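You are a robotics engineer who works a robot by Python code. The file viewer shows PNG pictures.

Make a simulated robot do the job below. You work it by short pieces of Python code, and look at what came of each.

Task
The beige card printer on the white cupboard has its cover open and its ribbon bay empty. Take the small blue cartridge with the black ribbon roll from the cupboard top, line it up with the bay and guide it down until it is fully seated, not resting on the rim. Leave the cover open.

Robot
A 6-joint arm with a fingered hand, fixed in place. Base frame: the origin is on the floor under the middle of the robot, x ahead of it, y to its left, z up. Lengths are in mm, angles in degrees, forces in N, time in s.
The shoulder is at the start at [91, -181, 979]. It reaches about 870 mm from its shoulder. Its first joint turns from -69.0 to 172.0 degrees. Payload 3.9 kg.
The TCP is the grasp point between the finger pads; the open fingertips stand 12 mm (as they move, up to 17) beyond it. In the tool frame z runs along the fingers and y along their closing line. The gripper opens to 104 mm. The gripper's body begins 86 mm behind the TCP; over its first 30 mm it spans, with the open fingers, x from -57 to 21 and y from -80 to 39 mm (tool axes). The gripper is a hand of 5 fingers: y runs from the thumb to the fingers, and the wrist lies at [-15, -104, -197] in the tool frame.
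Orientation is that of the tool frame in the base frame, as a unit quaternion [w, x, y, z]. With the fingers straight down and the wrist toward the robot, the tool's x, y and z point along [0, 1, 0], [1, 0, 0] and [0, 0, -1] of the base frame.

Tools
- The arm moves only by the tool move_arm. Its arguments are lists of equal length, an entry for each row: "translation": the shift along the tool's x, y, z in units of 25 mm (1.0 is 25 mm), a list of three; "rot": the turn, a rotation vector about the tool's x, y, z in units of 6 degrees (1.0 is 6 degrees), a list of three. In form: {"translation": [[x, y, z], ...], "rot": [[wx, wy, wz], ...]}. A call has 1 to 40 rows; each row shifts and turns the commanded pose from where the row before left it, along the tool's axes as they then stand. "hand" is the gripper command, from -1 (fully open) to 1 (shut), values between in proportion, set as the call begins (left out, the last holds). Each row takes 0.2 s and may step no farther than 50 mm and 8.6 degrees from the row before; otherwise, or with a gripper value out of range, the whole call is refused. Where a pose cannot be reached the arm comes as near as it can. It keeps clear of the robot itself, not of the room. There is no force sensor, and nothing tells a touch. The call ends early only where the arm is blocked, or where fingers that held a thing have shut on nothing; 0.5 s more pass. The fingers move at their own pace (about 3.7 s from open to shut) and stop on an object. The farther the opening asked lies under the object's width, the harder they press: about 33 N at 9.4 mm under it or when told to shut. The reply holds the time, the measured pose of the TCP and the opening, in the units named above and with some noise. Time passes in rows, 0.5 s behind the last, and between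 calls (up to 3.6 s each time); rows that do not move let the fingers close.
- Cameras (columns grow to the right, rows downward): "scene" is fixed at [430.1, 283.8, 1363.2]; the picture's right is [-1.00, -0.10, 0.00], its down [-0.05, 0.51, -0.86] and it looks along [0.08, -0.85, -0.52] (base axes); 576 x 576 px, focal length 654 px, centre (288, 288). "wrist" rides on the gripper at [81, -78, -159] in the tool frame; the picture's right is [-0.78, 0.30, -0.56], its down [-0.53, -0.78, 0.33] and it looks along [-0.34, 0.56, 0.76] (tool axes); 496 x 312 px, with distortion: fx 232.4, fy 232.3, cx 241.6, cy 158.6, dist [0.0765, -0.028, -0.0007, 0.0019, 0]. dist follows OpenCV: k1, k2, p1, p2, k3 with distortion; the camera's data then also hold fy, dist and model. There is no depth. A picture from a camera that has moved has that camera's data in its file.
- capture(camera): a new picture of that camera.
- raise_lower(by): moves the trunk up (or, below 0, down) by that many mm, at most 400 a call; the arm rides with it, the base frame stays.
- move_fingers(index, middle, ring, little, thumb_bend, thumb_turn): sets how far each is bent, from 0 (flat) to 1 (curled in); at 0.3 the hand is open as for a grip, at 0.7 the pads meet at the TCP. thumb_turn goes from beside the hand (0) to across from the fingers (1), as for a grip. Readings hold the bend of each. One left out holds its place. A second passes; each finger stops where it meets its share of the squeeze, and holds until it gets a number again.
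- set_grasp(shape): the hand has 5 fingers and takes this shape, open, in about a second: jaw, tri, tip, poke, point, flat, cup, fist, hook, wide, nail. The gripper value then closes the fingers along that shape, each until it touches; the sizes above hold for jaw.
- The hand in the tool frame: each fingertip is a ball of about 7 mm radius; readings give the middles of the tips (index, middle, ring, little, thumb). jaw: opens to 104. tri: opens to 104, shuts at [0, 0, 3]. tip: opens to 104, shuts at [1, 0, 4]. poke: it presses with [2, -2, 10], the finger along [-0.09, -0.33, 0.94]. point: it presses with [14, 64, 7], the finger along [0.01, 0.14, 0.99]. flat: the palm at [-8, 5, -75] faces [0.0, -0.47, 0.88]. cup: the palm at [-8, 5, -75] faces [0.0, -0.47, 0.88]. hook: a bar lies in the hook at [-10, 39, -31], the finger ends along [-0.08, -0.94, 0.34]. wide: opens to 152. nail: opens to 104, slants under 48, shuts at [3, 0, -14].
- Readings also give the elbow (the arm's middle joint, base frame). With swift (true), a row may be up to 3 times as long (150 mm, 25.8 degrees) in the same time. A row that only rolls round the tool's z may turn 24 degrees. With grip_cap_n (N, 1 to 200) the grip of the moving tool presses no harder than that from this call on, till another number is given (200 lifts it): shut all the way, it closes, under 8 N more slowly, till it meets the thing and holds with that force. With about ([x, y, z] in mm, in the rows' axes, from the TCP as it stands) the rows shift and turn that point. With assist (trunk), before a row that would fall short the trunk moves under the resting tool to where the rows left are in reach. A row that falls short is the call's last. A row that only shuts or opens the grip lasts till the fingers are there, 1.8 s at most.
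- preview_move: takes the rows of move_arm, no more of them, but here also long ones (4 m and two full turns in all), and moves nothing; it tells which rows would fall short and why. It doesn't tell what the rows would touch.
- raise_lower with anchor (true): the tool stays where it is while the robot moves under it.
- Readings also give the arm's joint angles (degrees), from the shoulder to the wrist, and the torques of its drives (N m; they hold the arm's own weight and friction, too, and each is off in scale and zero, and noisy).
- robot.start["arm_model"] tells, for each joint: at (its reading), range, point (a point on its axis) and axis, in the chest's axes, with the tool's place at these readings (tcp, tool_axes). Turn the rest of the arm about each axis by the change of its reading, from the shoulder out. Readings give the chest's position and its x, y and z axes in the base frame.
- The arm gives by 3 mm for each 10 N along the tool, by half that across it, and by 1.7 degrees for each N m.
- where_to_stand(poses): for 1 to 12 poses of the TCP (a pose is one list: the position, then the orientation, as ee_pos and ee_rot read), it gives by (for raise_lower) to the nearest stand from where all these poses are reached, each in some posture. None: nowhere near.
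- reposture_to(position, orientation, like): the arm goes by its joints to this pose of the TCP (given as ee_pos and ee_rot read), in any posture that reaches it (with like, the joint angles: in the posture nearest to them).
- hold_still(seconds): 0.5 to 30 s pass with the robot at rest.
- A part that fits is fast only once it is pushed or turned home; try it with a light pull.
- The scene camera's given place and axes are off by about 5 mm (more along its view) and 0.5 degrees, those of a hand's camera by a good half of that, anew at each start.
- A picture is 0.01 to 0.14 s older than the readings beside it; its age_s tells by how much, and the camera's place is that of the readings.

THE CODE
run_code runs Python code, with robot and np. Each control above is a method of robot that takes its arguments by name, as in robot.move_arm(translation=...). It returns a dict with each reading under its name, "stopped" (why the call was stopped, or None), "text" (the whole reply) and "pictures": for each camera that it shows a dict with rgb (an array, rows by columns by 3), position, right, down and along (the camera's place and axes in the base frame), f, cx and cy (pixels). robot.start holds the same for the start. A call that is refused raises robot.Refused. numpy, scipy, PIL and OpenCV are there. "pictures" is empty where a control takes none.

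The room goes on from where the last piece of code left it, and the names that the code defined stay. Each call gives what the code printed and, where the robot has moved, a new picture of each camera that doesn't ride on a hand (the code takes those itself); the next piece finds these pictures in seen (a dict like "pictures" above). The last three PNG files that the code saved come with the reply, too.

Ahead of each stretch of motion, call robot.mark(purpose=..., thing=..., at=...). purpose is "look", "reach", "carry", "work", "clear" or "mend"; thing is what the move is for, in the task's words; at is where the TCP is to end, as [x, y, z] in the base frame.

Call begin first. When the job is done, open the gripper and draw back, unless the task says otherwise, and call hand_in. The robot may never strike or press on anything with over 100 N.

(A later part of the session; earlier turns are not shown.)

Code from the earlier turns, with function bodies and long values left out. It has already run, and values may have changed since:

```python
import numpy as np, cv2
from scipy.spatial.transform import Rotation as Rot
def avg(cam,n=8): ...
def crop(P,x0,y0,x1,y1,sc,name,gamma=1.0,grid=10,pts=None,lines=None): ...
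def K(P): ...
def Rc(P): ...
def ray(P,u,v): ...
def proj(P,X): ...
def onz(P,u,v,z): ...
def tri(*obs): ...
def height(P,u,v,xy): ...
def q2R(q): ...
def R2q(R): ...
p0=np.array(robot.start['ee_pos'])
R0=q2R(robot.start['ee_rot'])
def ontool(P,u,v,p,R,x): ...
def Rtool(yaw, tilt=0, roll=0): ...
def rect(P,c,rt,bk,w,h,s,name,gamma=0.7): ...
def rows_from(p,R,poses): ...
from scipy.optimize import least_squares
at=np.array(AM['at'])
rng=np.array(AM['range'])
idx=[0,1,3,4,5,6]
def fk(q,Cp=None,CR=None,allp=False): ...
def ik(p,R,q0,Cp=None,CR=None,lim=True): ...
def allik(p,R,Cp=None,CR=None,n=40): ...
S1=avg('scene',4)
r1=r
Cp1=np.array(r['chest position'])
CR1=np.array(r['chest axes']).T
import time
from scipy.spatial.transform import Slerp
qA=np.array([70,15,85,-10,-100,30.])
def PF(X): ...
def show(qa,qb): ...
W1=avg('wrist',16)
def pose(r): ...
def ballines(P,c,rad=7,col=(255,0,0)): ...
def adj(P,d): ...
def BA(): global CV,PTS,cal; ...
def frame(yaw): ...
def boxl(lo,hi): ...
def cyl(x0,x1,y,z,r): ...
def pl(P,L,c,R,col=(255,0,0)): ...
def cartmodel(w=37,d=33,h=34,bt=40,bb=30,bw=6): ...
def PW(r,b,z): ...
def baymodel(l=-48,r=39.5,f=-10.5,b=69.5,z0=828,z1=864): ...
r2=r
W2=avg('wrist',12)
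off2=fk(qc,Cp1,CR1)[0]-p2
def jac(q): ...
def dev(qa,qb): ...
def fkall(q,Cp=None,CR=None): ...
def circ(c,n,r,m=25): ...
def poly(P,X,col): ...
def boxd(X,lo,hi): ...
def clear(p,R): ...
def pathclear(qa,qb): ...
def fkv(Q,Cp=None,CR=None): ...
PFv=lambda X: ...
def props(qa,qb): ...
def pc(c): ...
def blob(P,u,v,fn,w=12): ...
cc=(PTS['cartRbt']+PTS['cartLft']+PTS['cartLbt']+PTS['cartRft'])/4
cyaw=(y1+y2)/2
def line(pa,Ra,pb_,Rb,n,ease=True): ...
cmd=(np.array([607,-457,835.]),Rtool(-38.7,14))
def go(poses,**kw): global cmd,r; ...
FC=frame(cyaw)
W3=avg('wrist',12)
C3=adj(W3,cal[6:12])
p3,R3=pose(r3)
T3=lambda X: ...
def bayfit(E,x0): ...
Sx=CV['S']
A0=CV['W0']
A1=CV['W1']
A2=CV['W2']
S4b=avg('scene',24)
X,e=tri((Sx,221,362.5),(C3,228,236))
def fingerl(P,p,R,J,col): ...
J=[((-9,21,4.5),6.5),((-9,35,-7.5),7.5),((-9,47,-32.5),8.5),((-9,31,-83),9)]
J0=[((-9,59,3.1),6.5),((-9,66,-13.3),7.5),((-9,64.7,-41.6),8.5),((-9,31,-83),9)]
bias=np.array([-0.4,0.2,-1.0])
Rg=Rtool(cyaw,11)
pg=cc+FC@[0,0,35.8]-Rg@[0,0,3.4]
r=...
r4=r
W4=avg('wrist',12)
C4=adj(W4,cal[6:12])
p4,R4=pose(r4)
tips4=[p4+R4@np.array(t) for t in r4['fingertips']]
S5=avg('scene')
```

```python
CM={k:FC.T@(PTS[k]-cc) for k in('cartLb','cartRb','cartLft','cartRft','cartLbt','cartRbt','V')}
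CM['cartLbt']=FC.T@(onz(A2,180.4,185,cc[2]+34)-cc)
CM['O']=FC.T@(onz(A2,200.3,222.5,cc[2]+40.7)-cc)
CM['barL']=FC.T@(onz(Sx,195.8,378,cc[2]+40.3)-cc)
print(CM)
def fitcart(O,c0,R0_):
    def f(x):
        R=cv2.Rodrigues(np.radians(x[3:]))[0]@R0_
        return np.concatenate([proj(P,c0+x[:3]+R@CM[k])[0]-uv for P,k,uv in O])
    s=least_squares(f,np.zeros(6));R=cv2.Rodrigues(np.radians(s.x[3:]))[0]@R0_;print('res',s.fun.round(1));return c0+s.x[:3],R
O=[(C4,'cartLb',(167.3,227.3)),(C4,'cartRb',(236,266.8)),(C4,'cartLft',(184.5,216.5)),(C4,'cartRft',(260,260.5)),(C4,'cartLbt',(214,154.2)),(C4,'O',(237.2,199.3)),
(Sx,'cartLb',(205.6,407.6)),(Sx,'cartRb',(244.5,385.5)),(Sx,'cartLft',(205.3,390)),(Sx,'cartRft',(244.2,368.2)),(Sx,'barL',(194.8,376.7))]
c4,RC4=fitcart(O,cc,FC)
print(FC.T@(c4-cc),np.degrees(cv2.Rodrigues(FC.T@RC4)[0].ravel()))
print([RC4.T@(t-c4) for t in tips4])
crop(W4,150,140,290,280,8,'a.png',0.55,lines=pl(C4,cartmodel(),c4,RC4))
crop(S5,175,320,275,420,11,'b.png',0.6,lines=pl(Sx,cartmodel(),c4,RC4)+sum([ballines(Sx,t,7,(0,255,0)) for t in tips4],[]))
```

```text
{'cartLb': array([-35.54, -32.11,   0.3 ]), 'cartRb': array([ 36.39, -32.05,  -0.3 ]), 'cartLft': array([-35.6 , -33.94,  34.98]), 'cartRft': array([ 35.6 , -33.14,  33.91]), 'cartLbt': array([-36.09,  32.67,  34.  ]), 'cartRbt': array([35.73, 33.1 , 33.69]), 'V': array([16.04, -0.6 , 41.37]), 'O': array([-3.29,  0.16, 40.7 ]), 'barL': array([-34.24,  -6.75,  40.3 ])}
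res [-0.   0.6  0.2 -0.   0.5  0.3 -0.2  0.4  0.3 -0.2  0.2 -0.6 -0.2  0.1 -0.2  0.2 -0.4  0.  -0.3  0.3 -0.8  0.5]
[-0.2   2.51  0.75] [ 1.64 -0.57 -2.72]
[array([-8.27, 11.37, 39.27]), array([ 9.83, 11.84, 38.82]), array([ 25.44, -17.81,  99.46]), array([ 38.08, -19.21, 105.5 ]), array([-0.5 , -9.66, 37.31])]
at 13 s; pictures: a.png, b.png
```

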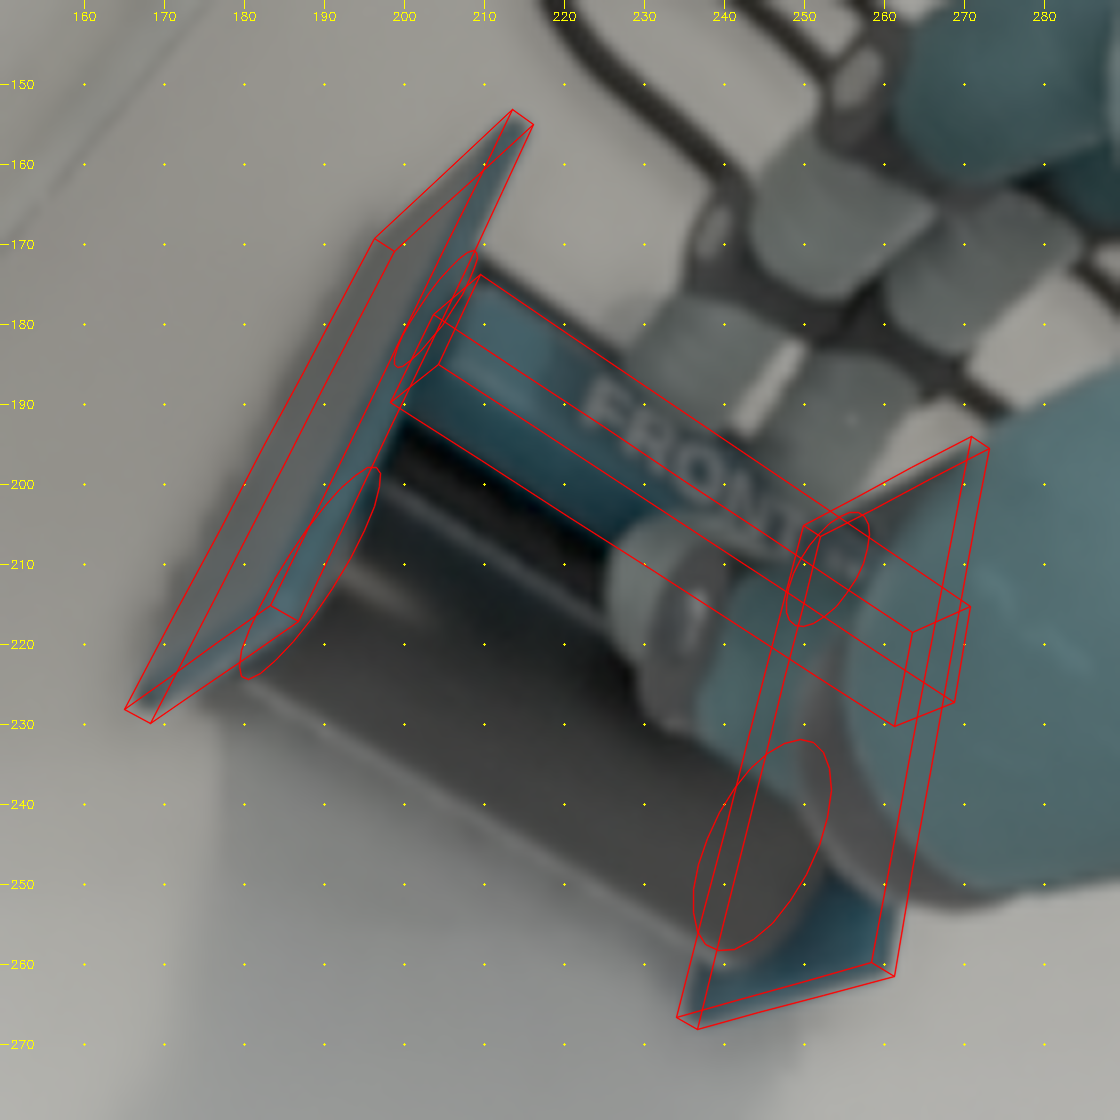

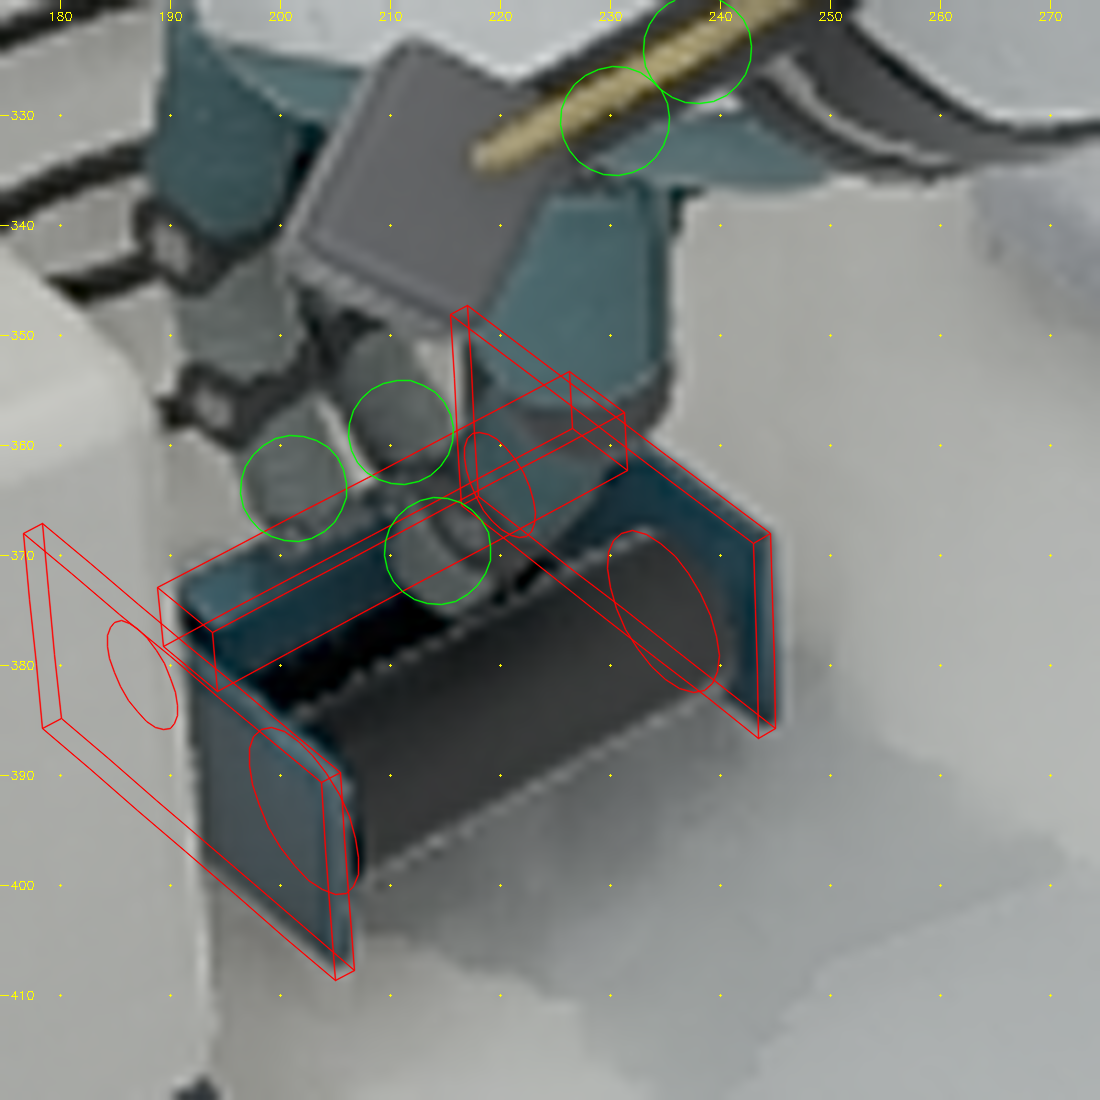

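```python
robot.mark(purpose='carry',thing='small blue cartridge',at=PW(-4,27,861).tolist())
r5=go(line(*cmd,cmd[0]+[0,0,16],cmd[1],3))
W5=avg('wrist',12);C5=adj(W5,cal[6:12]);p5,R5=pose(r5)
def track(Pa,Pb,uvs,win=13):
    gr=lambda P:(255*(P['rgb'].mean(2)/255)**0.6).astype(np.uint8)
    a=np.array(uvs,np.float32).reshape(-1,1,2)
    b,st,err=cv2.calcOpticalFlowPyrLK(gr(Pa),gr(Pb),a,None,winSize=(win,win),maxLevel=1,criteria=(3,50,0.001));return (b-a)[:,0]
UV=[(167.3,227.3),(236,266.8),(184.5,216.5),(260,260.5),(214,154.2),(237.2,199.3),(225,191),(207,185)]
print(track(W4,W5,UV).T)
crop(W5,150,140,290,280,8,'a.png',0.55)
S6=avg('scene');crop(S6,175,310,275,410,11,'b.png',0.6)
```

```text
None time: 13.9
ee_pos: [610.3, -460.3, 787.6]
ee_rot: [0.084, 0.898, 0.43, 0.04]
grip_width: 11.7
shape: tri
bend: [0.66, 0.66, 1.0, 1.0, 0.67, 1.0]
fingertips: [[8.8, 12.2, 2.3], [-10.0, 13.3, 3.1], [-24.2, -5.3, -64.7], [-36.6, -6.7, -69.1], [-0.4, -7.3, 2.5]]
joint angles: [-15.8, 127.3, 0.0, 111.4, 41.5, -44.7, 115.6]
joint torques: [12.92, 9.7, 0.08, -3.56, -0.73, -0.4, -0.03]
elbow: [227.7, -444.2, 1128.8]
joints allow a turn about the tool's z of: [30.0, -40.0]
trunk travel left (down, up): [-107.0, 350.0]
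chest position: [57.6, -3.9, 990.3]
chest axes: [[0.9491, 0.0012, -0.3149], [0.0, 1.0, 0.0036], [0.3149, -0.0035, 0.9491]]
err [-1.21 -0.07  0.02] [ 0.18  0.27 -0.05]
[[ -4.93   2.16   0.34   0.62   9.59   0.08  -0.22  -0.49]
 [  2.15  -2.23   2.18  -0.95 -20.14  -0.29   0.69   1.31]]
at 14 s; pictures: scene, a.png, b.png
```

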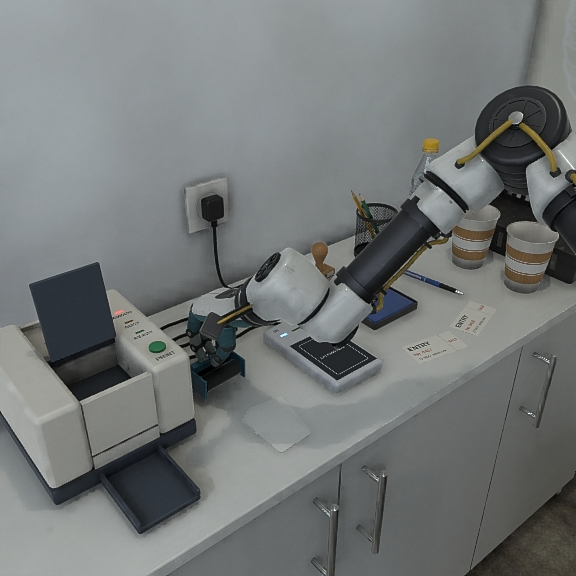

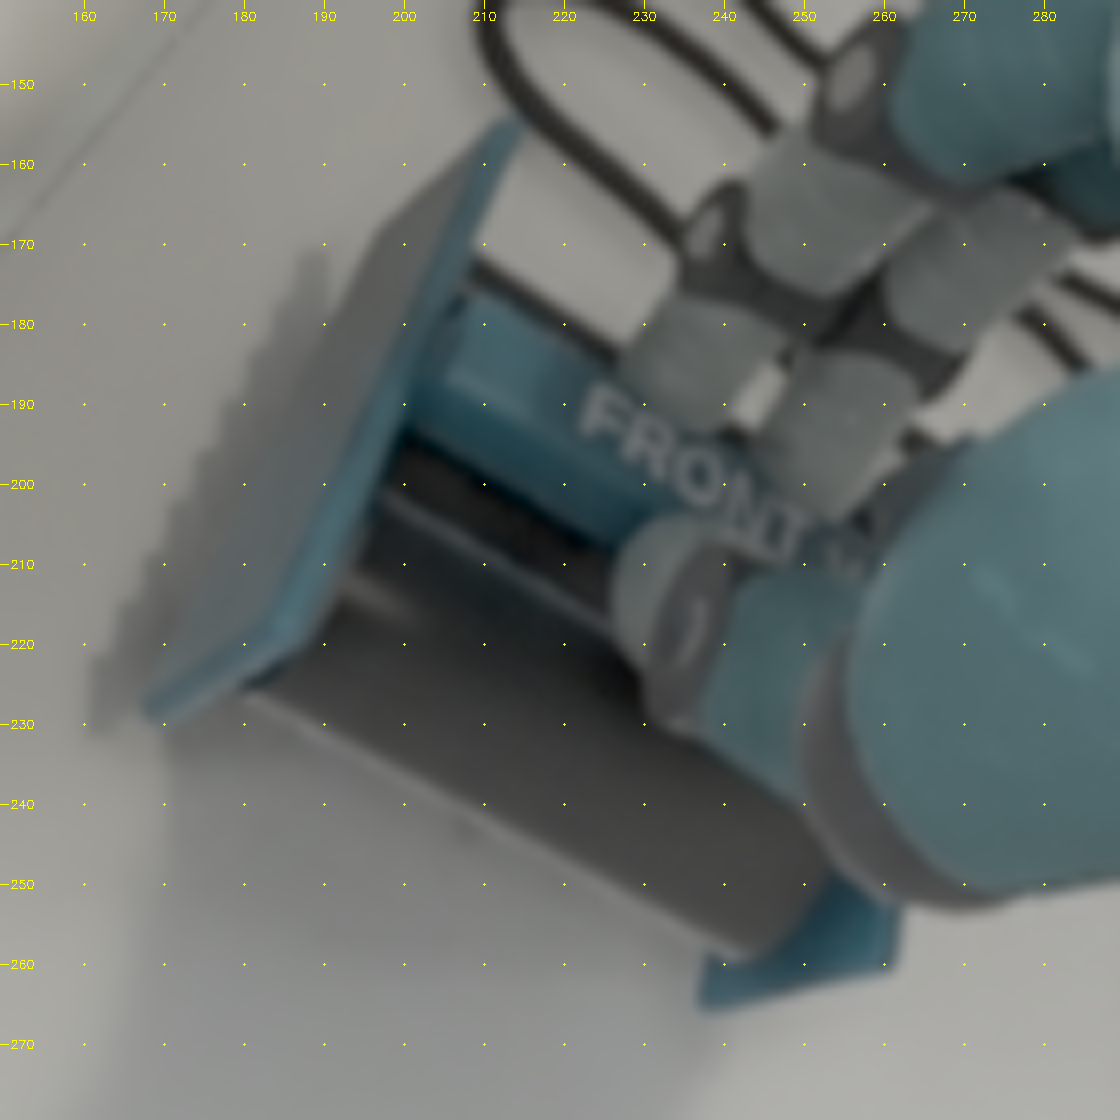

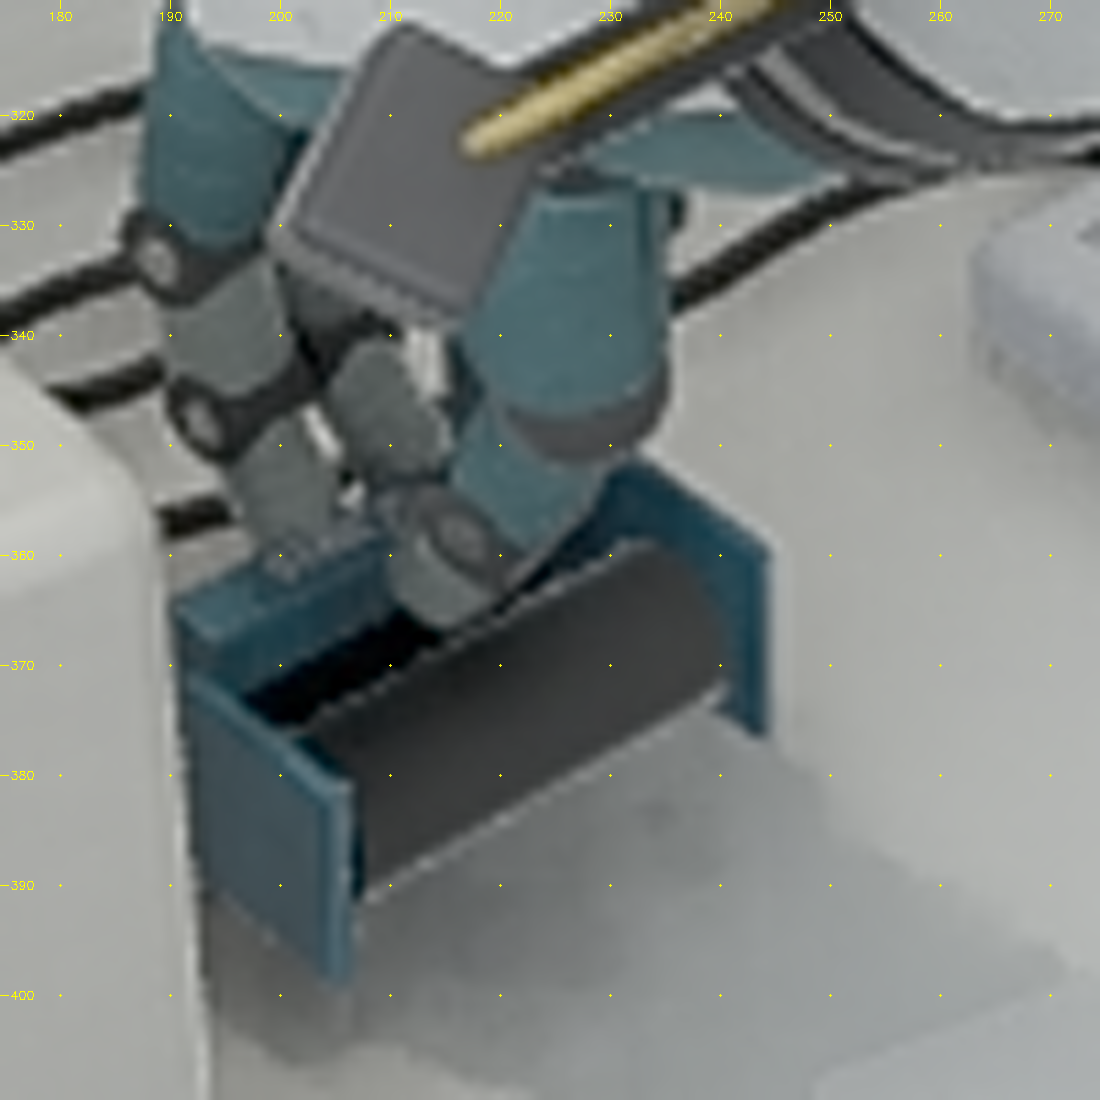

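```python
Cp_s,CR_s=Cp1.copy(),CR1.copy()
qc=np.array(r5['joint angles'])[idx]
for d in([0,0,120],[-40,0,150],[0,0,150],[0,0,200],[-60,0,200]):
    Cp1=Cp_s+d
    q0=ik(p5+[0,0,d[2]]+off2,R5,qc,Cp1,CR1)[0];print(d,q0.round(),'bay',ik(PW(-4,27,858)+off2,Rtool(-44,12),qA,Cp1,CR1))
    for tg,tilt in((PW(-4,10,940),12),(PW(60,-20,950),15),(PW(100,-40,950),18),(PW(100,-40,950),25),(PW(60,-70,950),25)):
        R=Rtool(-44,tilt);a=ik(tg+off2,R,qA,Cp1,CR1)[0];u=ik(tg+off2,R,q0,Cp1,CR1,lim=False)[0]
        print('   ',PF(tg),tilt,a.round(),u[1].round(),props(q0,a))
Cp1=Cp_s.copy()
```

```text
[0, 0, 120] [-16. 127. 111.  42. -45. 115.] bay (array([ 61.02,  -0.62,  77.82, -32.55, -82.37,  37.24]), np.float64(8.217757735338274e-13))
    [ -4.  10. 940.] 12 [ 68.  -2.  83. -34. -93.  31.] 171.0 {'dev': 199, 'sink': 34, 'hand': -9, 'arm': 103, 'length': 642, 'elbz': 858}
    [ 60. -20. 950.] 15 [ 60.   0. 101. -33. -99.  25.] 160.0 {'dev': 152, 'sink': 3, 'hand': 3, 'arm': 108, 'length': 466, 'elbz': 841}
    [100. -40. 950.] 18 [  54.    3.  112.  -33. -101.   23.] 151.0 {'dev': 122, 'sink': 0, 'hand': 17, 'arm': 113, 'length': 365, 'elbz': 829}
    [100. -40. 950.] 25 [ 50.   0. 115. -38. -92.  23.] 151.0 {'dev': 103, 'sink': 0, 'hand': 12, 'arm': 113, 'length': 324, 'elbz': 815}
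    [ 60. -70. 950.] 25 [ 51. -11. 112. -48. -88.  21.] 167.0 {'dev': 99, 'sink': 11, 'hand': 2, 'arm': 113, 'length': 380, 'elbz': 805}
[-40, 0, 150] [-22. 137. 103.  47. -36. 119.] bay (array([ 65.33,  -0.44,  62.94, -33.61, -73.5 ,  43.11]), np.float64(4.644841287493278e-12))
    [ -4.  10. 940.] 12 [ 70.  -2.  70. -34. -84.  37.] 173.0 {'dev': 279, 'sink': 77, 'hand': -9, 'arm': 135, 'length': 857, 'elbz': 894}
    [ 60. -20. 950.] 15 [ 61.   0.  91. -33. -91.  30.] 164.0 {'dev': 219, 'sink': 46, 'hand': 4, 'arm': 140, 'length': 639, 'elbz': 872}
    [100. -40. 950.] 18 [ 54.   2. 103. -33. -93.  28.] 156.0 {'dev': 185, 'sink': 32, 'hand': 18, 'arm': 144, 'length': 518, 'elbz': 858}
    [100. -40. 950.] 25 [ 50.   0. 105. -38. -85.  29.] 157.0 {'dev': 167, 'sink': 34, 'hand': 14, 'arm': 146, 'length': 477, 'elbz': 845}
    [ 60. -70. 950.] 25 [ 51.  -9. 103. -47. -82.  28.] 170.0 {'dev': 168, 'sink': 54, 'hand': 7, 'arm': 143, 'length': 543, 'elbz': 836}
[0, 0, 150] [-16. 127. 111.  42. -45. 115.] bay (array([ 58.39,  -0.58,  76.3 , -32.89, -78.86,  39.48]), np.float64(1.6077746776921858e-13))
    [ -4.  10. 940.] 12 [ 65.  -2.  83. -34. -90.  33.] 170.0 {'dev': 194, 'sink': 53, 'hand': -9, 'arm': 124, 'length': 637, 'elbz': 879}
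    [ 60. -20. 950.] 15 [ 56.   0. 101. -33. -95.  27.] 160.0 {'dev': 145, 'sink': 25, 'hand': 6, 'arm': 129, 'length': 459, 'elbz': 861}
    [100. -40. 950.] 18 [ 49.   3. 112. -32. -97.  25.] 150.0 {'dev': 115, 'sink': 13, 'hand': 19, 'arm': 134, 'length': 358, 'elbz': 848}
    [100. -40. 950.] 25 [ 45.   0. 114. -38. -88.  26.] 151.0 {'dev': 98, 'sink': 14, 'hand': 14, 'arm': 135, 'length': 320, 'elbz': 835}
    [ 60. -70. 950.] 25 [ 46. -11. 112. -48. -84.  24.] 167.0 {'dev': 96, 'sink': 33, 'hand': 2, 'arm': 135, 'length': 377, 'elbz': 826}
[0, 0, 200] [-16. 127. 111.  42. -45. 115.] bay (array([ 54.75,  -0.47,  72.44, -33.83, -72.56,  43.68]), np.float64(4.1382633578908315e-13))
    [ -4.  10. 940.] 12 [ 59.  -2.  81. -34. -84.  36.] 170.0 {'dev': 191, 'sink': 42, 'hand': -9, 'arm': 160, 'length': 641, 'elbz': 916}
    [ 60. -20. 950.] 15 [ 50.   0. 100. -33. -89.  31.] 159.0 {'dev': 140, 'sink': 25, 'hand': 12, 'arm': 165, 'length': 459, 'elbz': 896}
    [100. -40. 950.] 18 [ 42.   3. 111. -32. -90.  30.] 150.0 {'dev': 111, 'sink': 16, 'hand': 24, 'arm': 171, 'length': 359, 'elbz': 881}
    [100. -40. 950.] 25 [ 38.   0. 112. -38. -81.  32.] 151.0 {'dev': 98, 'sink': 17, 'hand': 19, 'arm': 173, 'length': 327, 'elbz': 870}
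    [ 60. -70. 950.] 25 [ 39. -11. 110. -48. -78.  30.] 167.0 {'dev': 99, 'sink': 33, 'hand': 5, 'arm': 174, 'length': 386, 'elbz': 864}
[-60, 0, 200] [-25. 141.  98.  50. -33. 120.] bay (array([ 66.68,  -0.24,  50.14, -35.94, -64.02,  50.02]), np.float64(4.687428401686771e-13))
    [ -4.  10. 940.] 12 [ 69.  -2.  62. -35. -76.  42.] 174.0 {'dev': 327, 'sink': 77, 'hand': -9, 'arm': 175, 'length': 990, 'elbz': 941}
    [ 60. -20. 950.] 15 [ 58.   0.  85. -33. -83.  35.] 165.0 {'dev': 258, 'sink': 56, 'hand': 3, 'arm': 180, 'length': 744, 'elbz': 915}
    [100. -40. 950.] 18 [ 50.   2.  97. -33. -84.  33.] 158.0 {'dev': 222, 'sink': 43, 'hand': 22, 'arm': 185, 'length': 614, 'elbz': 898}
    [100. -40. 950.] 25 [ 46.   0.  98. -39. -77.  35.] 159.0 {'dev': 207, 'sink': 44, 'hand': 18, 'arm': 183, 'length': 578, 'elbz': 887}
    [ 60. -70. 950.] 25 [ 47.  -8.  96. -47. -75.  35.] 171.0 {'dev': 211, 'sink': 65, 'hand': 4, 'arm': 176, 'length': 648, 'elbz': 880}
at 14 s; pictures: none, as the robot has not moved
```

```python
r6=r=robot.raise_lower(by=150);print(r['stopped'],r['text'])
W6=avg('wrist',12);C6=adj(W6,cal[6:12]);p6,R6=pose(r6)
print(track(W5,W6,UV).T)
crop(W6,0,0,496,312,3,'w.png',0.7,grid=20)
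crop(W6,150,140,290,280,8,'a.png',0.55)
```

```text
None time: 16.3
ee_pos: [609.8, -459.5, 937.0]
ee_rot: [0.084, 0.897, 0.431, 0.043]
grip_width: 11.7
shape: tri
bend: [0.66, 0.66, 1.0, 1.0, 0.68, 1.0]
fingertips: [[8.8, 12.2, 2.3], [-10.0, 13.3, 3.1], [-24.2, -5.3, -64.7], [-36.6, -6.7, -69.1], [-0.4, -7.3, 2.5]]
joint angles: [-39.8, 139.2, 0.0, 98.6, 44.0, -33.4, 124.4]
joint torques: [15.62, 7.31, 0.07, -4.26, -0.37, -0.6, -0.04]
elbow: [239.1, -398.1, 1304.0]
trunk travel left (down, up): [-257.0, 200.0]
chest position: [1.0, -4.7, 1152.4]
chest axes: [[0.9942, 0.0005, -0.1075], [0.0, 1.0, 0.0038], [0.1075, -0.0038, 0.9942]]
[[15.41  2.16  0.42 -3.98  0.72  0.02 -1.31 -2.64]
 [-1.55 -1.66 -0.26  6.75 -0.25 -0.37 -0.31  2.71]]
at 16 s; pictures: scene, w.png, a.png
```

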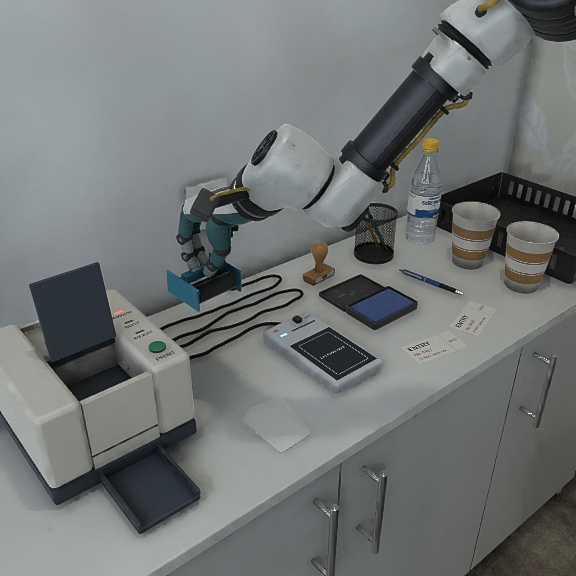

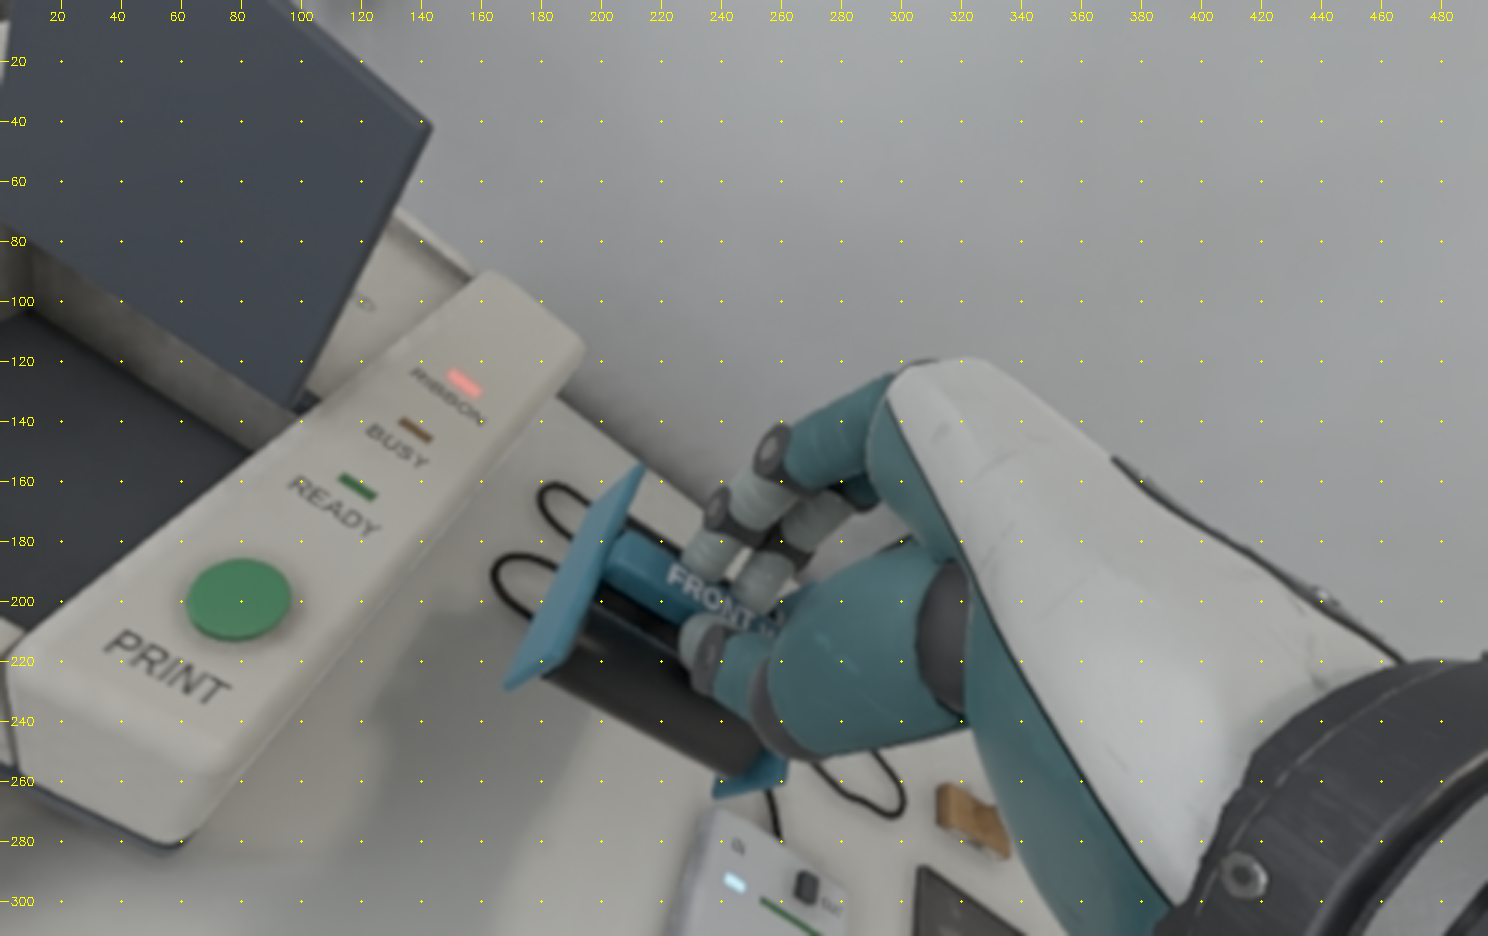

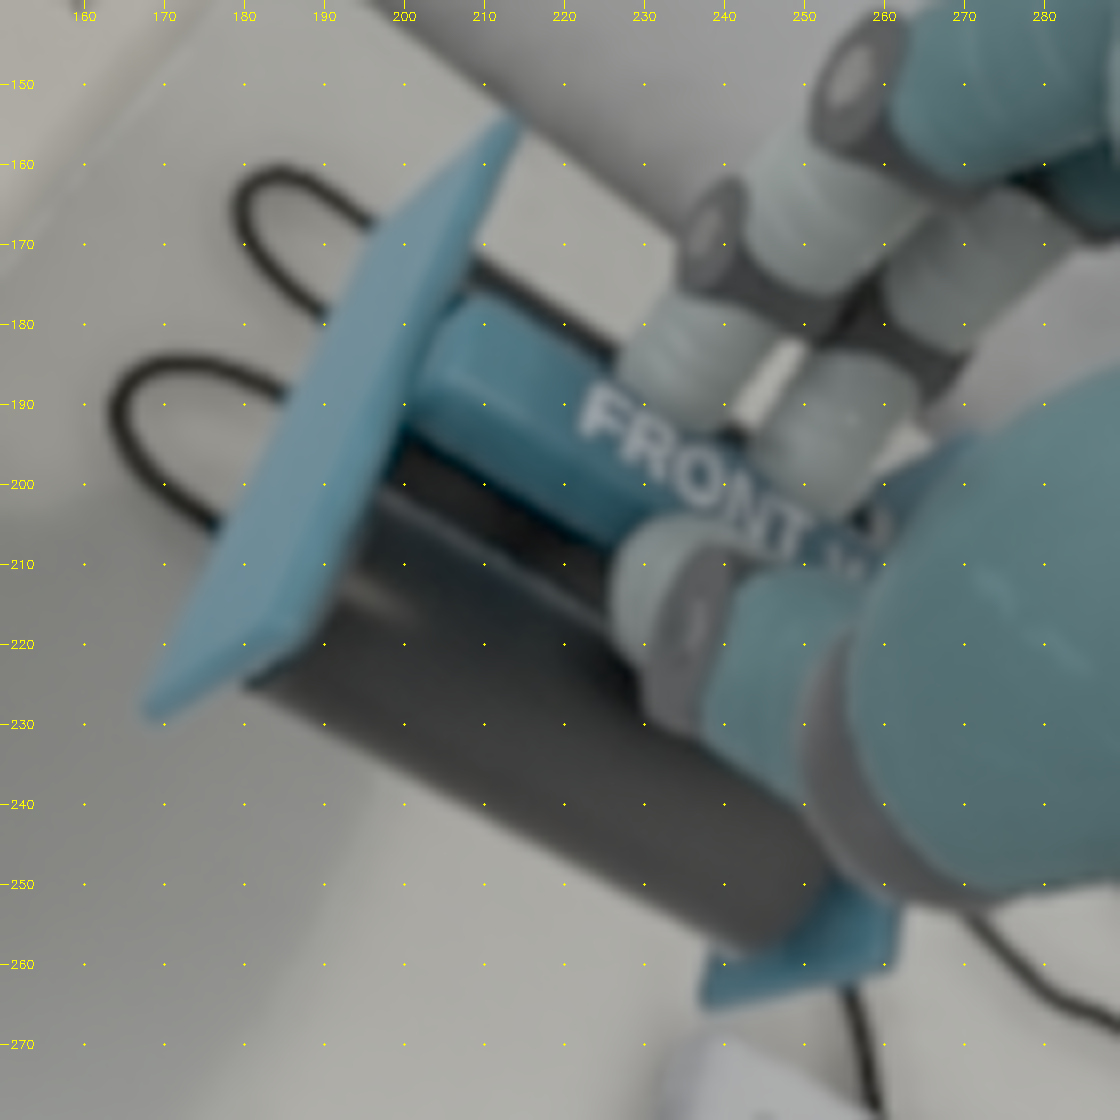

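```python
Cp1=np.array(r6['chest position']);CR1=np.array(r6['chest axes']).T
qc=np.array(r6['joint angles'])[idx];off2=fk(qc,Cp1,CR1)[0]-p6;print(off2)
qA=np.array([50,3,90,-33,-88,33.]);qB2=np.array([50,25,100,-190,98,-155.])
print('bay',ik(PW(-4,27,858)+off2,Rtool(-44,12),qA,Cp1,CR1),ik(PW(-4,27,930)+off2,Rtool(-44,12),qA,Cp1,CR1))
g=np.random.default_rng(4);ends=[];t=time.time();Rb=Rtool(-44,11)
ang=lambda A,B:np.degrees(np.linalg.norm(cv2.Rodrigues(A@B.T)[0]))
while time.time()-t<40:
    p=PW(g.uniform(0,150),g.uniform(-150,20),g.uniform(930,1080));ypr=(g.uniform(-55,-35),g.uniform(8,28),g.uniform(-12,5));R=Rtool(*ypr)
    if clear(p,R)<35: continue
    a,e=ik(p+off2,R,qA,Cp1,CR1)
    if e>0.1 or a[4]<-108 or a[1]<-12: continue
    k=props(qc,a)
    u=ik(p+off2,R,qc,Cp1,CR1,lim=False)[0]
    if u[1]<154: continue
    ends.append(dict(p=p,R=R,ypr=np.round(ypr),a=a,u=u[1],cost=k['length']+np.linalg.norm(p-PW(-4,27,915))+3*ang(R,Rb),**k))
ends.sort(key=lambda c:c['cost']);print(len(ends),min(c['dev'] for c in ends))
def pc(c): print(PF(c['p']).round(),c['ypr'],c['a'].round(),{k:round(c[k]) for k in('u','dev','sink','hand','arm','length','cost')})
for fl in(lambda c:c['dev']<195 and c['sink']<45 and c['hand']>20,lambda c:c['dev']<180 and c['sink']<35 and c['hand']>35,lambda c:c['dev']<185 and c['sink']<40 and c['hand']>30 and c['a'][4]>-94):
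    print()
    for c in [c for c in ends if fl(c)][:6]: pc(c)
```

```text
[0.78 1.   2.24]
bay (array([ 55.02,  -0.27,  55.  , -34.61, -68.39,  46.61]), np.float64(0.0013046680643039013)) (array([ 60.22,  -0.4 ,  59.48, -33.01, -76.49,  41.05]), np.float64(6.148555841259604e-13))
1486 152

[109. -95. 981.] [-40.  26.   3.] [ 33.  -5. 116. -37. -85.  23.] {'u': 154, 'dev': 163, 'sink': 28, 'hand': 48, 'arm': 180, 'length': 480, 'cost': 708}
[142. -84. 991.] [-42.  27.  -7.] [ 36.  -3. 113. -44. -88.  19.] {'u': 156, 'dev': 176, 'sink': 7, 'hand': 76, 'arm': 176, 'length': 469, 'cost': 719}
[110. -80. 954.] [-45.  20.   2.] [ 36.  -2. 109. -36. -90.  29.] {'u': 157, 'dev': 190, 'sink': 38, 'hand': 28, 'arm': 172, 'length': 534, 'cost': 722}
[ 98. -91. 977.] [-42.  25.   4.] [ 35.  -6. 112. -39. -84.  25.] {'u': 158, 'dev': 171, 'sink': 32, 'hand': 41, 'arm': 176, 'length': 509, 'cost': 722}
[ 139. -118.  989.] [-48.  23.   3.] [ 35.  -6. 119. -44. -94.  23.] {'u': 156, 'dev': 167, 'sink': 12, 'hand': 75, 'arm': 181, 'length': 469, 'cost': 723}
[143. -92. 968.] [-44.  23.  -6.] [ 34.  -3. 113. -44. -90.  21.] {'u': 157, 'dev': 182, 'sink': 22, 'hand': 57, 'arm': 176, 'length': 487, 'cost': 723}

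[109. -95. 981.] [-40.  26.   3.] [ 33.  -5. 116. -37. -85.  23.] {'u': 154, 'dev': 163, 'sink': 28, 'hand': 48, 'arm': 180, 'length': 480, 'cost': 708}
[142. -84. 991.] [-42.  27.  -7.] [ 36.  -3. 113. -44. -88.  19.] {'u': 156, 'dev': 176, 'sink': 7, 'hand': 76, 'arm': 176, 'length': 469, 'cost': 719}
[ 98. -91. 977.] [-42.  25.   4.] [ 35.  -6. 112. -39. -84.  25.] {'u': 158, 'dev': 171, 'sink': 32, 'hand': 41, 'arm': 176, 'length': 509, 'cost': 722}
[ 139. -118.  989.] [-48.  23.   3.] [ 35.  -6. 119. -44. -94.  23.] {'u': 156, 'dev': 167, 'sink': 12, 'hand': 75, 'arm': 181, 'length': 469, 'cost': 723}
[ 124. -112.  990.] [-37.  26.  -6.] [ 34.  -9. 117. -45. -87.  14.] {'u': 160, 'dev': 164, 'sink': 23, 'hand': 60, 'arm': 181, 'length': 479, 'cost': 734}
[ 111. -107. 1005.] [-46.  28.   4.] [ 36. -10. 116. -46. -86.  23.] {'u': 162, 'dev': 163, 'sink': 16, 'hand': 64, 'arm': 179, 'length': 487, 'cost': 737}

[109. -95. 981.] [-40.  26.   3.] [ 33.  -5. 116. -37. -85.  23.] {'u': 154, 'dev': 163, 'sink': 28, 'hand': 48, 'arm': 180, 'length': 480, 'cost': 708}
[142. -84. 991.] [-42.  27.  -7.] [ 36.  -3. 113. -44. -88.  19.] {'u': 156, 'dev': 176, 'sink': 7, 'hand': 76, 'arm': 176, 'length': 469, 'cost': 719}
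[ 98. -91. 977.] [-42.  25.   4.] [ 35.  -6. 112. -39. -84.  25.] {'u': 158, 'dev': 171, 'sink': 32, 'hand': 41, 'arm': 176, 'length': 509, 'cost': 722}
[ 139. -118.  989.] [-48.  23.   3.] [ 35.  -6. 119. -44. -94.  23.] {'u': 156, 'dev': 167, 'sink': 12, 'hand': 75, 'arm': 181, 'length': 469, 'cost': 723}
[143. -92. 968.] [-44.  23.  -6.] [ 34.  -3. 113. -44. -90.  21.] {'u': 157, 'dev': 182, 'sink': 22, 'hand': 57, 'arm': 176, 'length': 487, 'cost': 723}
[ 123.  -75. 1004.] [-48.  23.   4.] [ 40.  -1. 112. -38. -93.  27.] {'u': 154, 'dev': 184, 'sink': 0, 'hand': 69, 'arm': 173, 'length': 499, 'cost': 724}
at 16 s; pictures: none, as the robot has not moved
```

```python
tgt=PW(115,-100,988);Rt=Rtool(-43,24,0)
qa=ik(tgt+off2,Rt,qA,Cp1,CR1)[0];k=props(qc,qa);print(qa,k)
off=off2;show(qc,qa)
alts=allik(tgt+off2,Rt,Cp1,CR1,60)
ok=True
for q,e in alts:
    kk=props(qc,q);print(q.round(),round(e,1),kk)
    if e<5 and kk['dev']<210 and kk['sink']<58 and kk['hand']<15: ok=False
pv=robot.preview_move(**rows_from(p6,R6,[(tgt,Rt)]))['text'];print(pv)
if ok and 'fall short' in pv and k['dev']<185 and k['hand']>35:
    robot.mark(purpose='carry',thing='small blue cartridge',at=PW(-4,27,861).tolist())
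    try:
        r7=r=robot.reposture_to(position=tgt.tolist(),orientation=R2q(Rt),like=np.insert(qa,2,0).tolist());print(r['text'])
        W7=avg('wrist',12)
        crop(W7,0,0,496,312,3,'w.png',0.7,grid=20)
    except robot.Refused as e: print('REFUSED',e)
```

```text
[ 36.51  -6.5  113.8  -42.56 -89.4   21.46] {'dev': 174, 'sink': 20, 'hand': 58, 'arm': 176, 'length': 503, 'elbz': 854}
0.0 tcp [168.  51. 937.] z [-0.02  0.19 -0.98] cam [  99.  -64. 1078.] elb [ 386. -253. 1302.] wr [ 193.  -46. 1076.]
0.1 tcp [236.  76. 960.] z [-0.    0.28 -0.96] cam [ 165.  -52. 1089.] elb [ 469. -257. 1278.] wr [ 258.  -33. 1091.]
0.2 tcp [290.  85. 966.] z [ 0.01  0.35 -0.94] cam [ 217.  -52. 1083.] elb [ 536. -269. 1231.] wr [ 311.  -34. 1088.]
0.3 tcp [326.  85. 959.] z [ 0.03  0.42 -0.91] cam [ 250.  -60. 1066.] elb [ 580. -287. 1166.] wr [ 344.  -43. 1072.]
0.4 tcp [340.  76. 945.] z [ 0.04  0.47 -0.88] cam [ 262.  -73. 1042.] elb [ 596. -307. 1091.] wr [ 355.  -57. 1050.]
0.5 tcp [334.  63. 930.] z [ 0.05  0.5  -0.86] cam [ 251.  -88. 1021.] elb [ 582. -326. 1013.] wr [ 346.  -76. 1029.]
0.6 tcp [309.  44. 919.] z [ 0.06  0.52 -0.85] cam [ 223. -106. 1007.] elb [ 538. -344.  944.] wr [ 317.  -97. 1016.]
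0.7 tcp [269.  20. 918.] z [ 0.06  0.52 -0.85] cam [ 181. -129. 1007.] elb [ 472. -361.  892.] wr [ 275. -121. 1014.]
0.8 tcp [219. -10. 929.] z [ 0.05  0.5  -0.86] cam [ 131. -156. 1023.] elb [ 389. -381.  862.] wr [ 226. -150. 1028.]
0.9 tcp [166. -50. 953.] z [ 0.03  0.46 -0.89] cam [  82. -192. 1055.] elb [ 299. -406.  858.] wr [ 177. -185. 1058.]
1.0 tcp [ 115. -100.  988.] z [-0.01  0.41 -0.91] cam [  39. -239. 1102.] elb [ 213. -439.  880.] wr [ 133. -227. 1101.]
[  36.   23.  125.  164.  106. -151.] 1.8 {'dev': 202, 'sink': 4, 'hand': 42, 'arm': 190, 'length': 604, 'elbz': 898}
[ 37.  -7. 114. -43. -89.  21.] 0.0 {'dev': 174, 'sink': 20, 'hand': 58, 'arm': 176, 'length': 503, 'elbz': 854}
would fall short: row 1 (row 1: joint 2 at its end (1 is at the shoulder); short by 63.0 mm and 5.0 degrees; another posture of the arm reaches the last pose; with assist the robot looks for a place from which the rows are in reach)
fingertips at the last pose, as now bent (base frame): [[558.0, -318.0, 990.0], [545.0, -332.0, 991.0], [503.0, -313.0, 1045.0], [492.0, -319.0, 1049.0], [538.0, -311.0, 983.0]]
REFUSED it found no way there; nothing moved
at 16 s; pictures: scene
```

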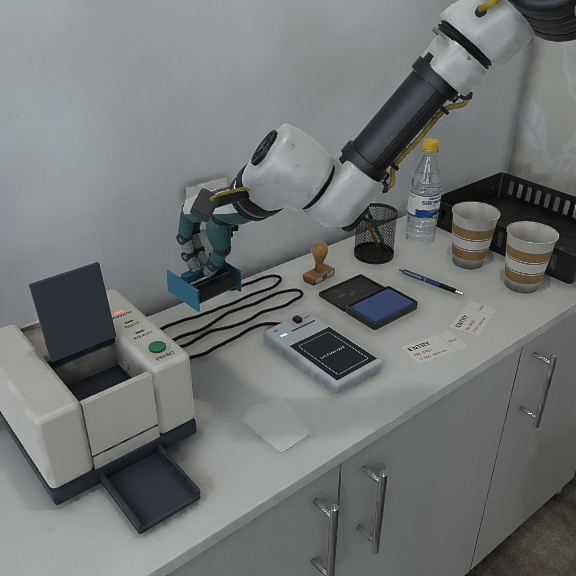

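```python
def more(qa,qb,Cp,CR):
    s=np.linspace(0,1,31)[:,None];p,R,P,A=fkv(qa*(1-s)+qb*s,Cp,CR)
    sp=lambda X:round(np.linalg.norm(X-(X[0]*(1-s)+X[-1]*s),axis=1).max())
    sl=Slerp([0,1],Rot.from_matrix([R[0],R[-1]]))(s[:,0]).as_matrix()
    return dict(tcp=sp(p),elbow=sp(P[2]),wrist=sp(P[4]),rot=round(max(ang(a,b) for a,b in zip(R,sl))),dq=np.abs(qa-qb).max().round(),elbsink=round(min(p[0,2],p[-1,2])-P[2][:,2].min()))
q1=np.array(r1['joint angles'])[idx];q2_=np.array(r2['joint angles'])[idx]
print('ok ',more(at[idx],q1,Cp_s,CR_s))
print('no1',more(at[idx],np.array([64.5,30,99,2.5,-107,27]),Cp_s,CR_s))
print('no2',more(q1,np.array([54.1,30.2,106.7,.9,-99.6,31]),Cp_s,CR_s))
print('no3',more(q2_,np.array([62.7,7.2,101.6,-39.8,-102.4,14.3]),Cp_s,CR_s))
print('no4',more(qc,qa,Cp1,CR1))
from scipy.optimize import minimize
pbay=PW(-4,27,925)
def FKq(q):
    p,R=fk(q,Cp1,CR1);U,_,V=np.linalg.svd(R);return p-off2,U@V
folds=[]
for wa in(1.5,2.5,4,8):
    def cost(q):
        p,R=FKq(q);return np.hypot(np.linalg.norm(p-p6),wa*ang(R,R6))+np.hypot(np.linalg.norm(p-pbay),wa*ang(R,Rb))
    s=minimize(cost,(qc+qa)/2,method='SLSQP',bounds=list(zip(rng[idx,0]+8,rng[idx,1]-8)),constraints=[dict(type='eq',fun=lambda q:100*np.linalg.det(jac(q))),dict(type='ineq',fun=lambda q:FKq(q)[0][2]-940)],options=dict(eps=1e-2,maxiter=300))
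    p,R=FKq(s.x);folds.append(s.x);print(wa,s.x.round(),PF(p).round(),np.degrees(cv2.Rodrigues(R6.T@R)[0].ravel()).round(),round(s.fun),props(qc,s.x),more(qc,s.x,Cp1,CR1))
    U,S_,V=np.linalg.svd(jac(s.x));print('   null',V[-1],'dir',U[:,-1],S_)
```

```text
ok  {'tcp': 80, 'elbow': 58, 'wrist': 75, 'rot': 16, 'dq': np.float64(88.0), 'elbsink': -200}
no1 {'tcp': 138, 'elbow': 111, 'wrist': 107, 'rot': 16, 'dq': np.float64(130.0), 'elbsink': 69}
no2 {'tcp': 137, 'elbow': 173, 'wrist': 118, 'rot': 10, 'dq': np.float64(103.0), 'elbsink': 74}
no3 {'tcp': 184, 'elbow': 223, 'wrist': 153, 'rot': 21, 'dq': np.float64(119.0), 'elbsink': 91}
no4 {'tcp': 215, 'elbow': 293, 'wrist': 202, 'rot': 14, 'dq': np.float64(146.0), 'elbsink': 83}
1.5 [ -9.  81. 111.  21. -26.  91.] [194.  -2. 959.] [ -8.  31. -14.] 293 {'dev': 47, 'sink': 0, 'hand': 54, 'arm': 248, 'length': 120, 'elbz': 1088} {'tcp': 47, 'elbow': 58, 'wrist': 46, 'rot': 5, 'dq': np.float64(58.0), 'elbsink': -151}
   null [ 0.3  -0.32  0.09  0.45 -0.27 -0.72] dir [ 0.92  0.21 -0.27 -0.08  0.11 -0.1 ] [2.52 2.14 1.55 0.53 0.35 0.  ]
2.5 [ -6.  79. 115.  25. -39.  84.] [205.  -5. 956.] [ -7.  24. -11.] 326 {'dev': 53, 'sink': 0, 'hand': 59, 'arm': 265, 'length': 139, 'elbz': 1079} {'tcp': 56, 'elbow': 64, 'wrist': 49, 'rot': 5, 'dq': np.float64(60.0), 'elbsink': -142}
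   null [-0.38  0.45 -0.05 -0.27  0.34  0.68] dir [-0.89 -0.26  0.21  0.13 -0.21  0.18] [2.52 2.15 1.51 0.54 0.35 0.  ]
4 [ -2.  78. 118.  28. -53.  80.] [225. -10. 954.] [-5. 16. -7.] 363 {'dev': 57, 'sink': 0, 'hand': 64, 'arm': 282, 'length': 160, 'elbz': 1072} {'tcp': 64, 'elbow': 70, 'wrist': 51, 'rot': 5, 'dq': np.float64(62.0), 'elbsink': -135}
   null [ 0.42 -0.54  0.01  0.08 -0.38 -0.61] dir [-0.84 -0.29  0.15  0.18 -0.3   0.25] [2.5  2.15 1.48 0.57 0.38 0.  ]
8 [  1.  76. 121.  30. -70.  76.] [258. -19. 952.] [-2.  6. -2.] 409 {'dev': 60, 'sink': 0, 'hand': 71, 'arm': 292, 'length': 189, 'elbz': 1065} {'tcp': 72, 'elbow': 76, 'wrist': 53, 'rot': 5, 'dq': np.float64(63.0), 'elbsink': -128}
   null [ 0.42 -0.59 -0.02 -0.1  -0.4  -0.56] dir [-0.79 -0.31  0.1   0.22 -0.36  0.31] [2.46 2.12 1.44 0.6  0.43 0.  ]
at 16 s; pictures: none, as the robot has not moved
```

```python
T=[]
for q2t in(68,62,56):
  for wa in(3,6):
    def cost(q):
        p,R=FKq(q);return np.hypot(np.linalg.norm(p-p6),wa*ang(R,R6))+np.hypot(np.linalg.norm(p-pbay),wa*ang(R,Rb))
    dt={68:-0.12,62:-0.2,56:-0.28}[q2t]
    s=minimize(cost,folds[2]+np.array([.42,-.54,0,0,-.38,-.6])*(78-q2t)/.54,method='SLSQP',bounds=list(zip(rng[idx,0]+8,rng[idx,1]-8)),constraints=[dict(type='eq',fun=lambda q:100*(np.linalg.det(jac(q))-dt)),dict(type='ineq',fun=lambda q:FKq(q)[0][2]-950),dict(type='ineq',fun=lambda q:q[1]-q2t+3)],options=dict(eps=1e-2,maxiter=300))
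    q=s.x;p,R=FKq(q);u=ik(p+off2,R,qc,Cp1,CR1)[0];T.append(q)
    print(q2t,wa,q.round(),PF(p).round(),np.degrees(cv2.Rodrigues(R6.T@R)[0].ravel()).round(),'twin',u.round());print('    ',props(qc,q),more(qc,q,Cp1,CR1));print('     hop',more(u,q,Cp1,CR1))
```

```text
68 3 [  3.  69. 116.  28. -51.  71.] [209.  -5. 954.] [-7. 21. -9.] twin [-12.  88. 115.  21. -38.  97.]
     {'dev': 75, 'sink': 0, 'hand': 68, 'arm': 264, 'length': 186, 'elbz': 1026} {'tcp': 80, 'elbow': 90, 'wrist': 66, 'rot': 6, 'dq': np.float64(70.0), 'elbsink': -89}
     hop {'tcp': 9, 'elbow': 8, 'wrist': 5, 'rot': 1, 'dq': np.float64(26.0), 'elbsink': -72}
68 6 [  7.  67. 120.  28. -71.  68.] [243. -16. 952.] [-3. 10. -4.] twin [ -7.  86. 120.  29. -58.  87.]
     {'dev': 76, 'sink': 0, 'hand': 76, 'arm': 256, 'length': 214, 'elbz': 1019} {'tcp': 89, 'elbow': 97, 'wrist': 67, 'rot': 6, 'dq': np.float64(72.0), 'elbsink': -82}
     hop {'tcp': 6, 'elbow': 8, 'wrist': 4, 'rot': 1, 'dq': np.float64(19.0), 'elbsink': -67}
62 3 [  7.  63. 116.  28. -55.  65.] [204.  -3. 952.] [-7. 21. -9.] twin [-17.  93. 113.  15. -35. 107.]
     {'dev': 89, 'sink': 0, 'hand': 73, 'arm': 243, 'length': 212, 'elbz': 997} {'tcp': 94, 'elbow': 105, 'wrist': 76, 'rot': 6, 'dq': np.float64(76.0), 'elbsink': -60}
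     hop {'tcp': 24, 'elbow': 21, 'wrist': 12, 'rot': 4, 'dq': np.float64(41.0), 'elbsink': -45}
62 6 [ 11.  61. 119.  26. -75.  63.] [238. -16. 951.] [-3. 10. -3.] twin [-11.  92. 120.  29. -55.  94.]
     {'dev': 90, 'sink': 0, 'hand': 80, 'arm': 235, 'length': 241, 'elbz': 990} {'tcp': 103, 'elbow': 114, 'wrist': 77, 'rot': 7, 'dq': np.float64(78.0), 'elbsink': -53}
     hop {'tcp': 17, 'elbow': 20, 'wrist': 10, 'rot': 2, 'dq': np.float64(31.0), 'elbsink': -38}
56 3 [ 11.  57. 115.  26. -59.  60.] [199.  -1. 950.] [-8. 20. -9.] twin [-21.  99. 112.  10. -33. 116.]
     {'dev': 103, 'sink': 0, 'hand': 70, 'arm': 227, 'length': 239, 'elbz': 972} {'tcp': 107, 'elbow': 121, 'wrist': 87, 'rot': 7, 'dq': np.float64(82.0), 'elbsink': -35}
     hop {'tcp': 42, 'elbow': 37, 'wrist': 22, 'rot': 6, 'dq': np.float64(56.0), 'elbsink': -22}
56 6 [ 15.  55. 119.  23. -79.  58.] [232. -16. 950.] [-3.  9. -3.] twin [-15.  97. 120.  28. -52. 100.]
     {'dev': 104, 'sink': 0, 'hand': 85, 'arm': 218, 'length': 268, 'elbz': 964} {'tcp': 117, 'elbow': 130, 'wrist': 87, 'rot': 8, 'dq': np.float64(84.0), 'elbsink': -27}
     hop {'tcp': 31, 'elbow': 37, 'wrist': 19, 'rot': 4, 'dq': np.float64(42.0), 'elbsink': -14}
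at 16 s; pictures: none, as the robot has not moved
```

```python
qa=T[2];tgt,Rt=FKq(qa)
for q,e in allik(tgt+off2,Rt,Cp1,CR1,60): print(q.round(),round(e,1),props(qc,q))
robot.mark(purpose='carry',thing='small blue cartridge',at=PW(-4,27,861).tolist())
try:
    r7=r=robot.reposture_to(position=tgt.tolist(),orientation=R2q(Rt),like=np.insert(qa,2,0).tolist());print(r['text'])
    W7=avg('wrist',12);print(track(W6,W7,UV).T)
    crop(W7,0,0,496,312,3,'w.png',0.7,grid=20)
except robot.Refused as e: print('REFUSED',e)
```

```text
[-17.  93. 113.  15. -35. 107.] 0.0 {'dev': 31, 'sink': 0, 'hand': 49, 'arm': 261, 'length': 96, 'elbz': 1153}
[ -19.  121.  104. -151.   23.  -61.] 0.0 {'dev': 123, 'sink': 0, 'hand': 29, 'arm': 302, 'length': 309, 'elbz': 1287}
[  7.  63. 116.  28. -55.  65.] 0.0 {'dev': 89, 'sink': 0, 'hand': 73, 'arm': 243, 'length': 212, 'elbz': 997}
[  10.   80.  100. -129.   42. -124.] 0.0 {'dev': 138, 'sink': 0, 'hand': 53, 'arm': 302, 'length': 351, 'elbz': 1094}
REFUSED it found no way there; nothing moved
at 16 s; pictures: scene
```

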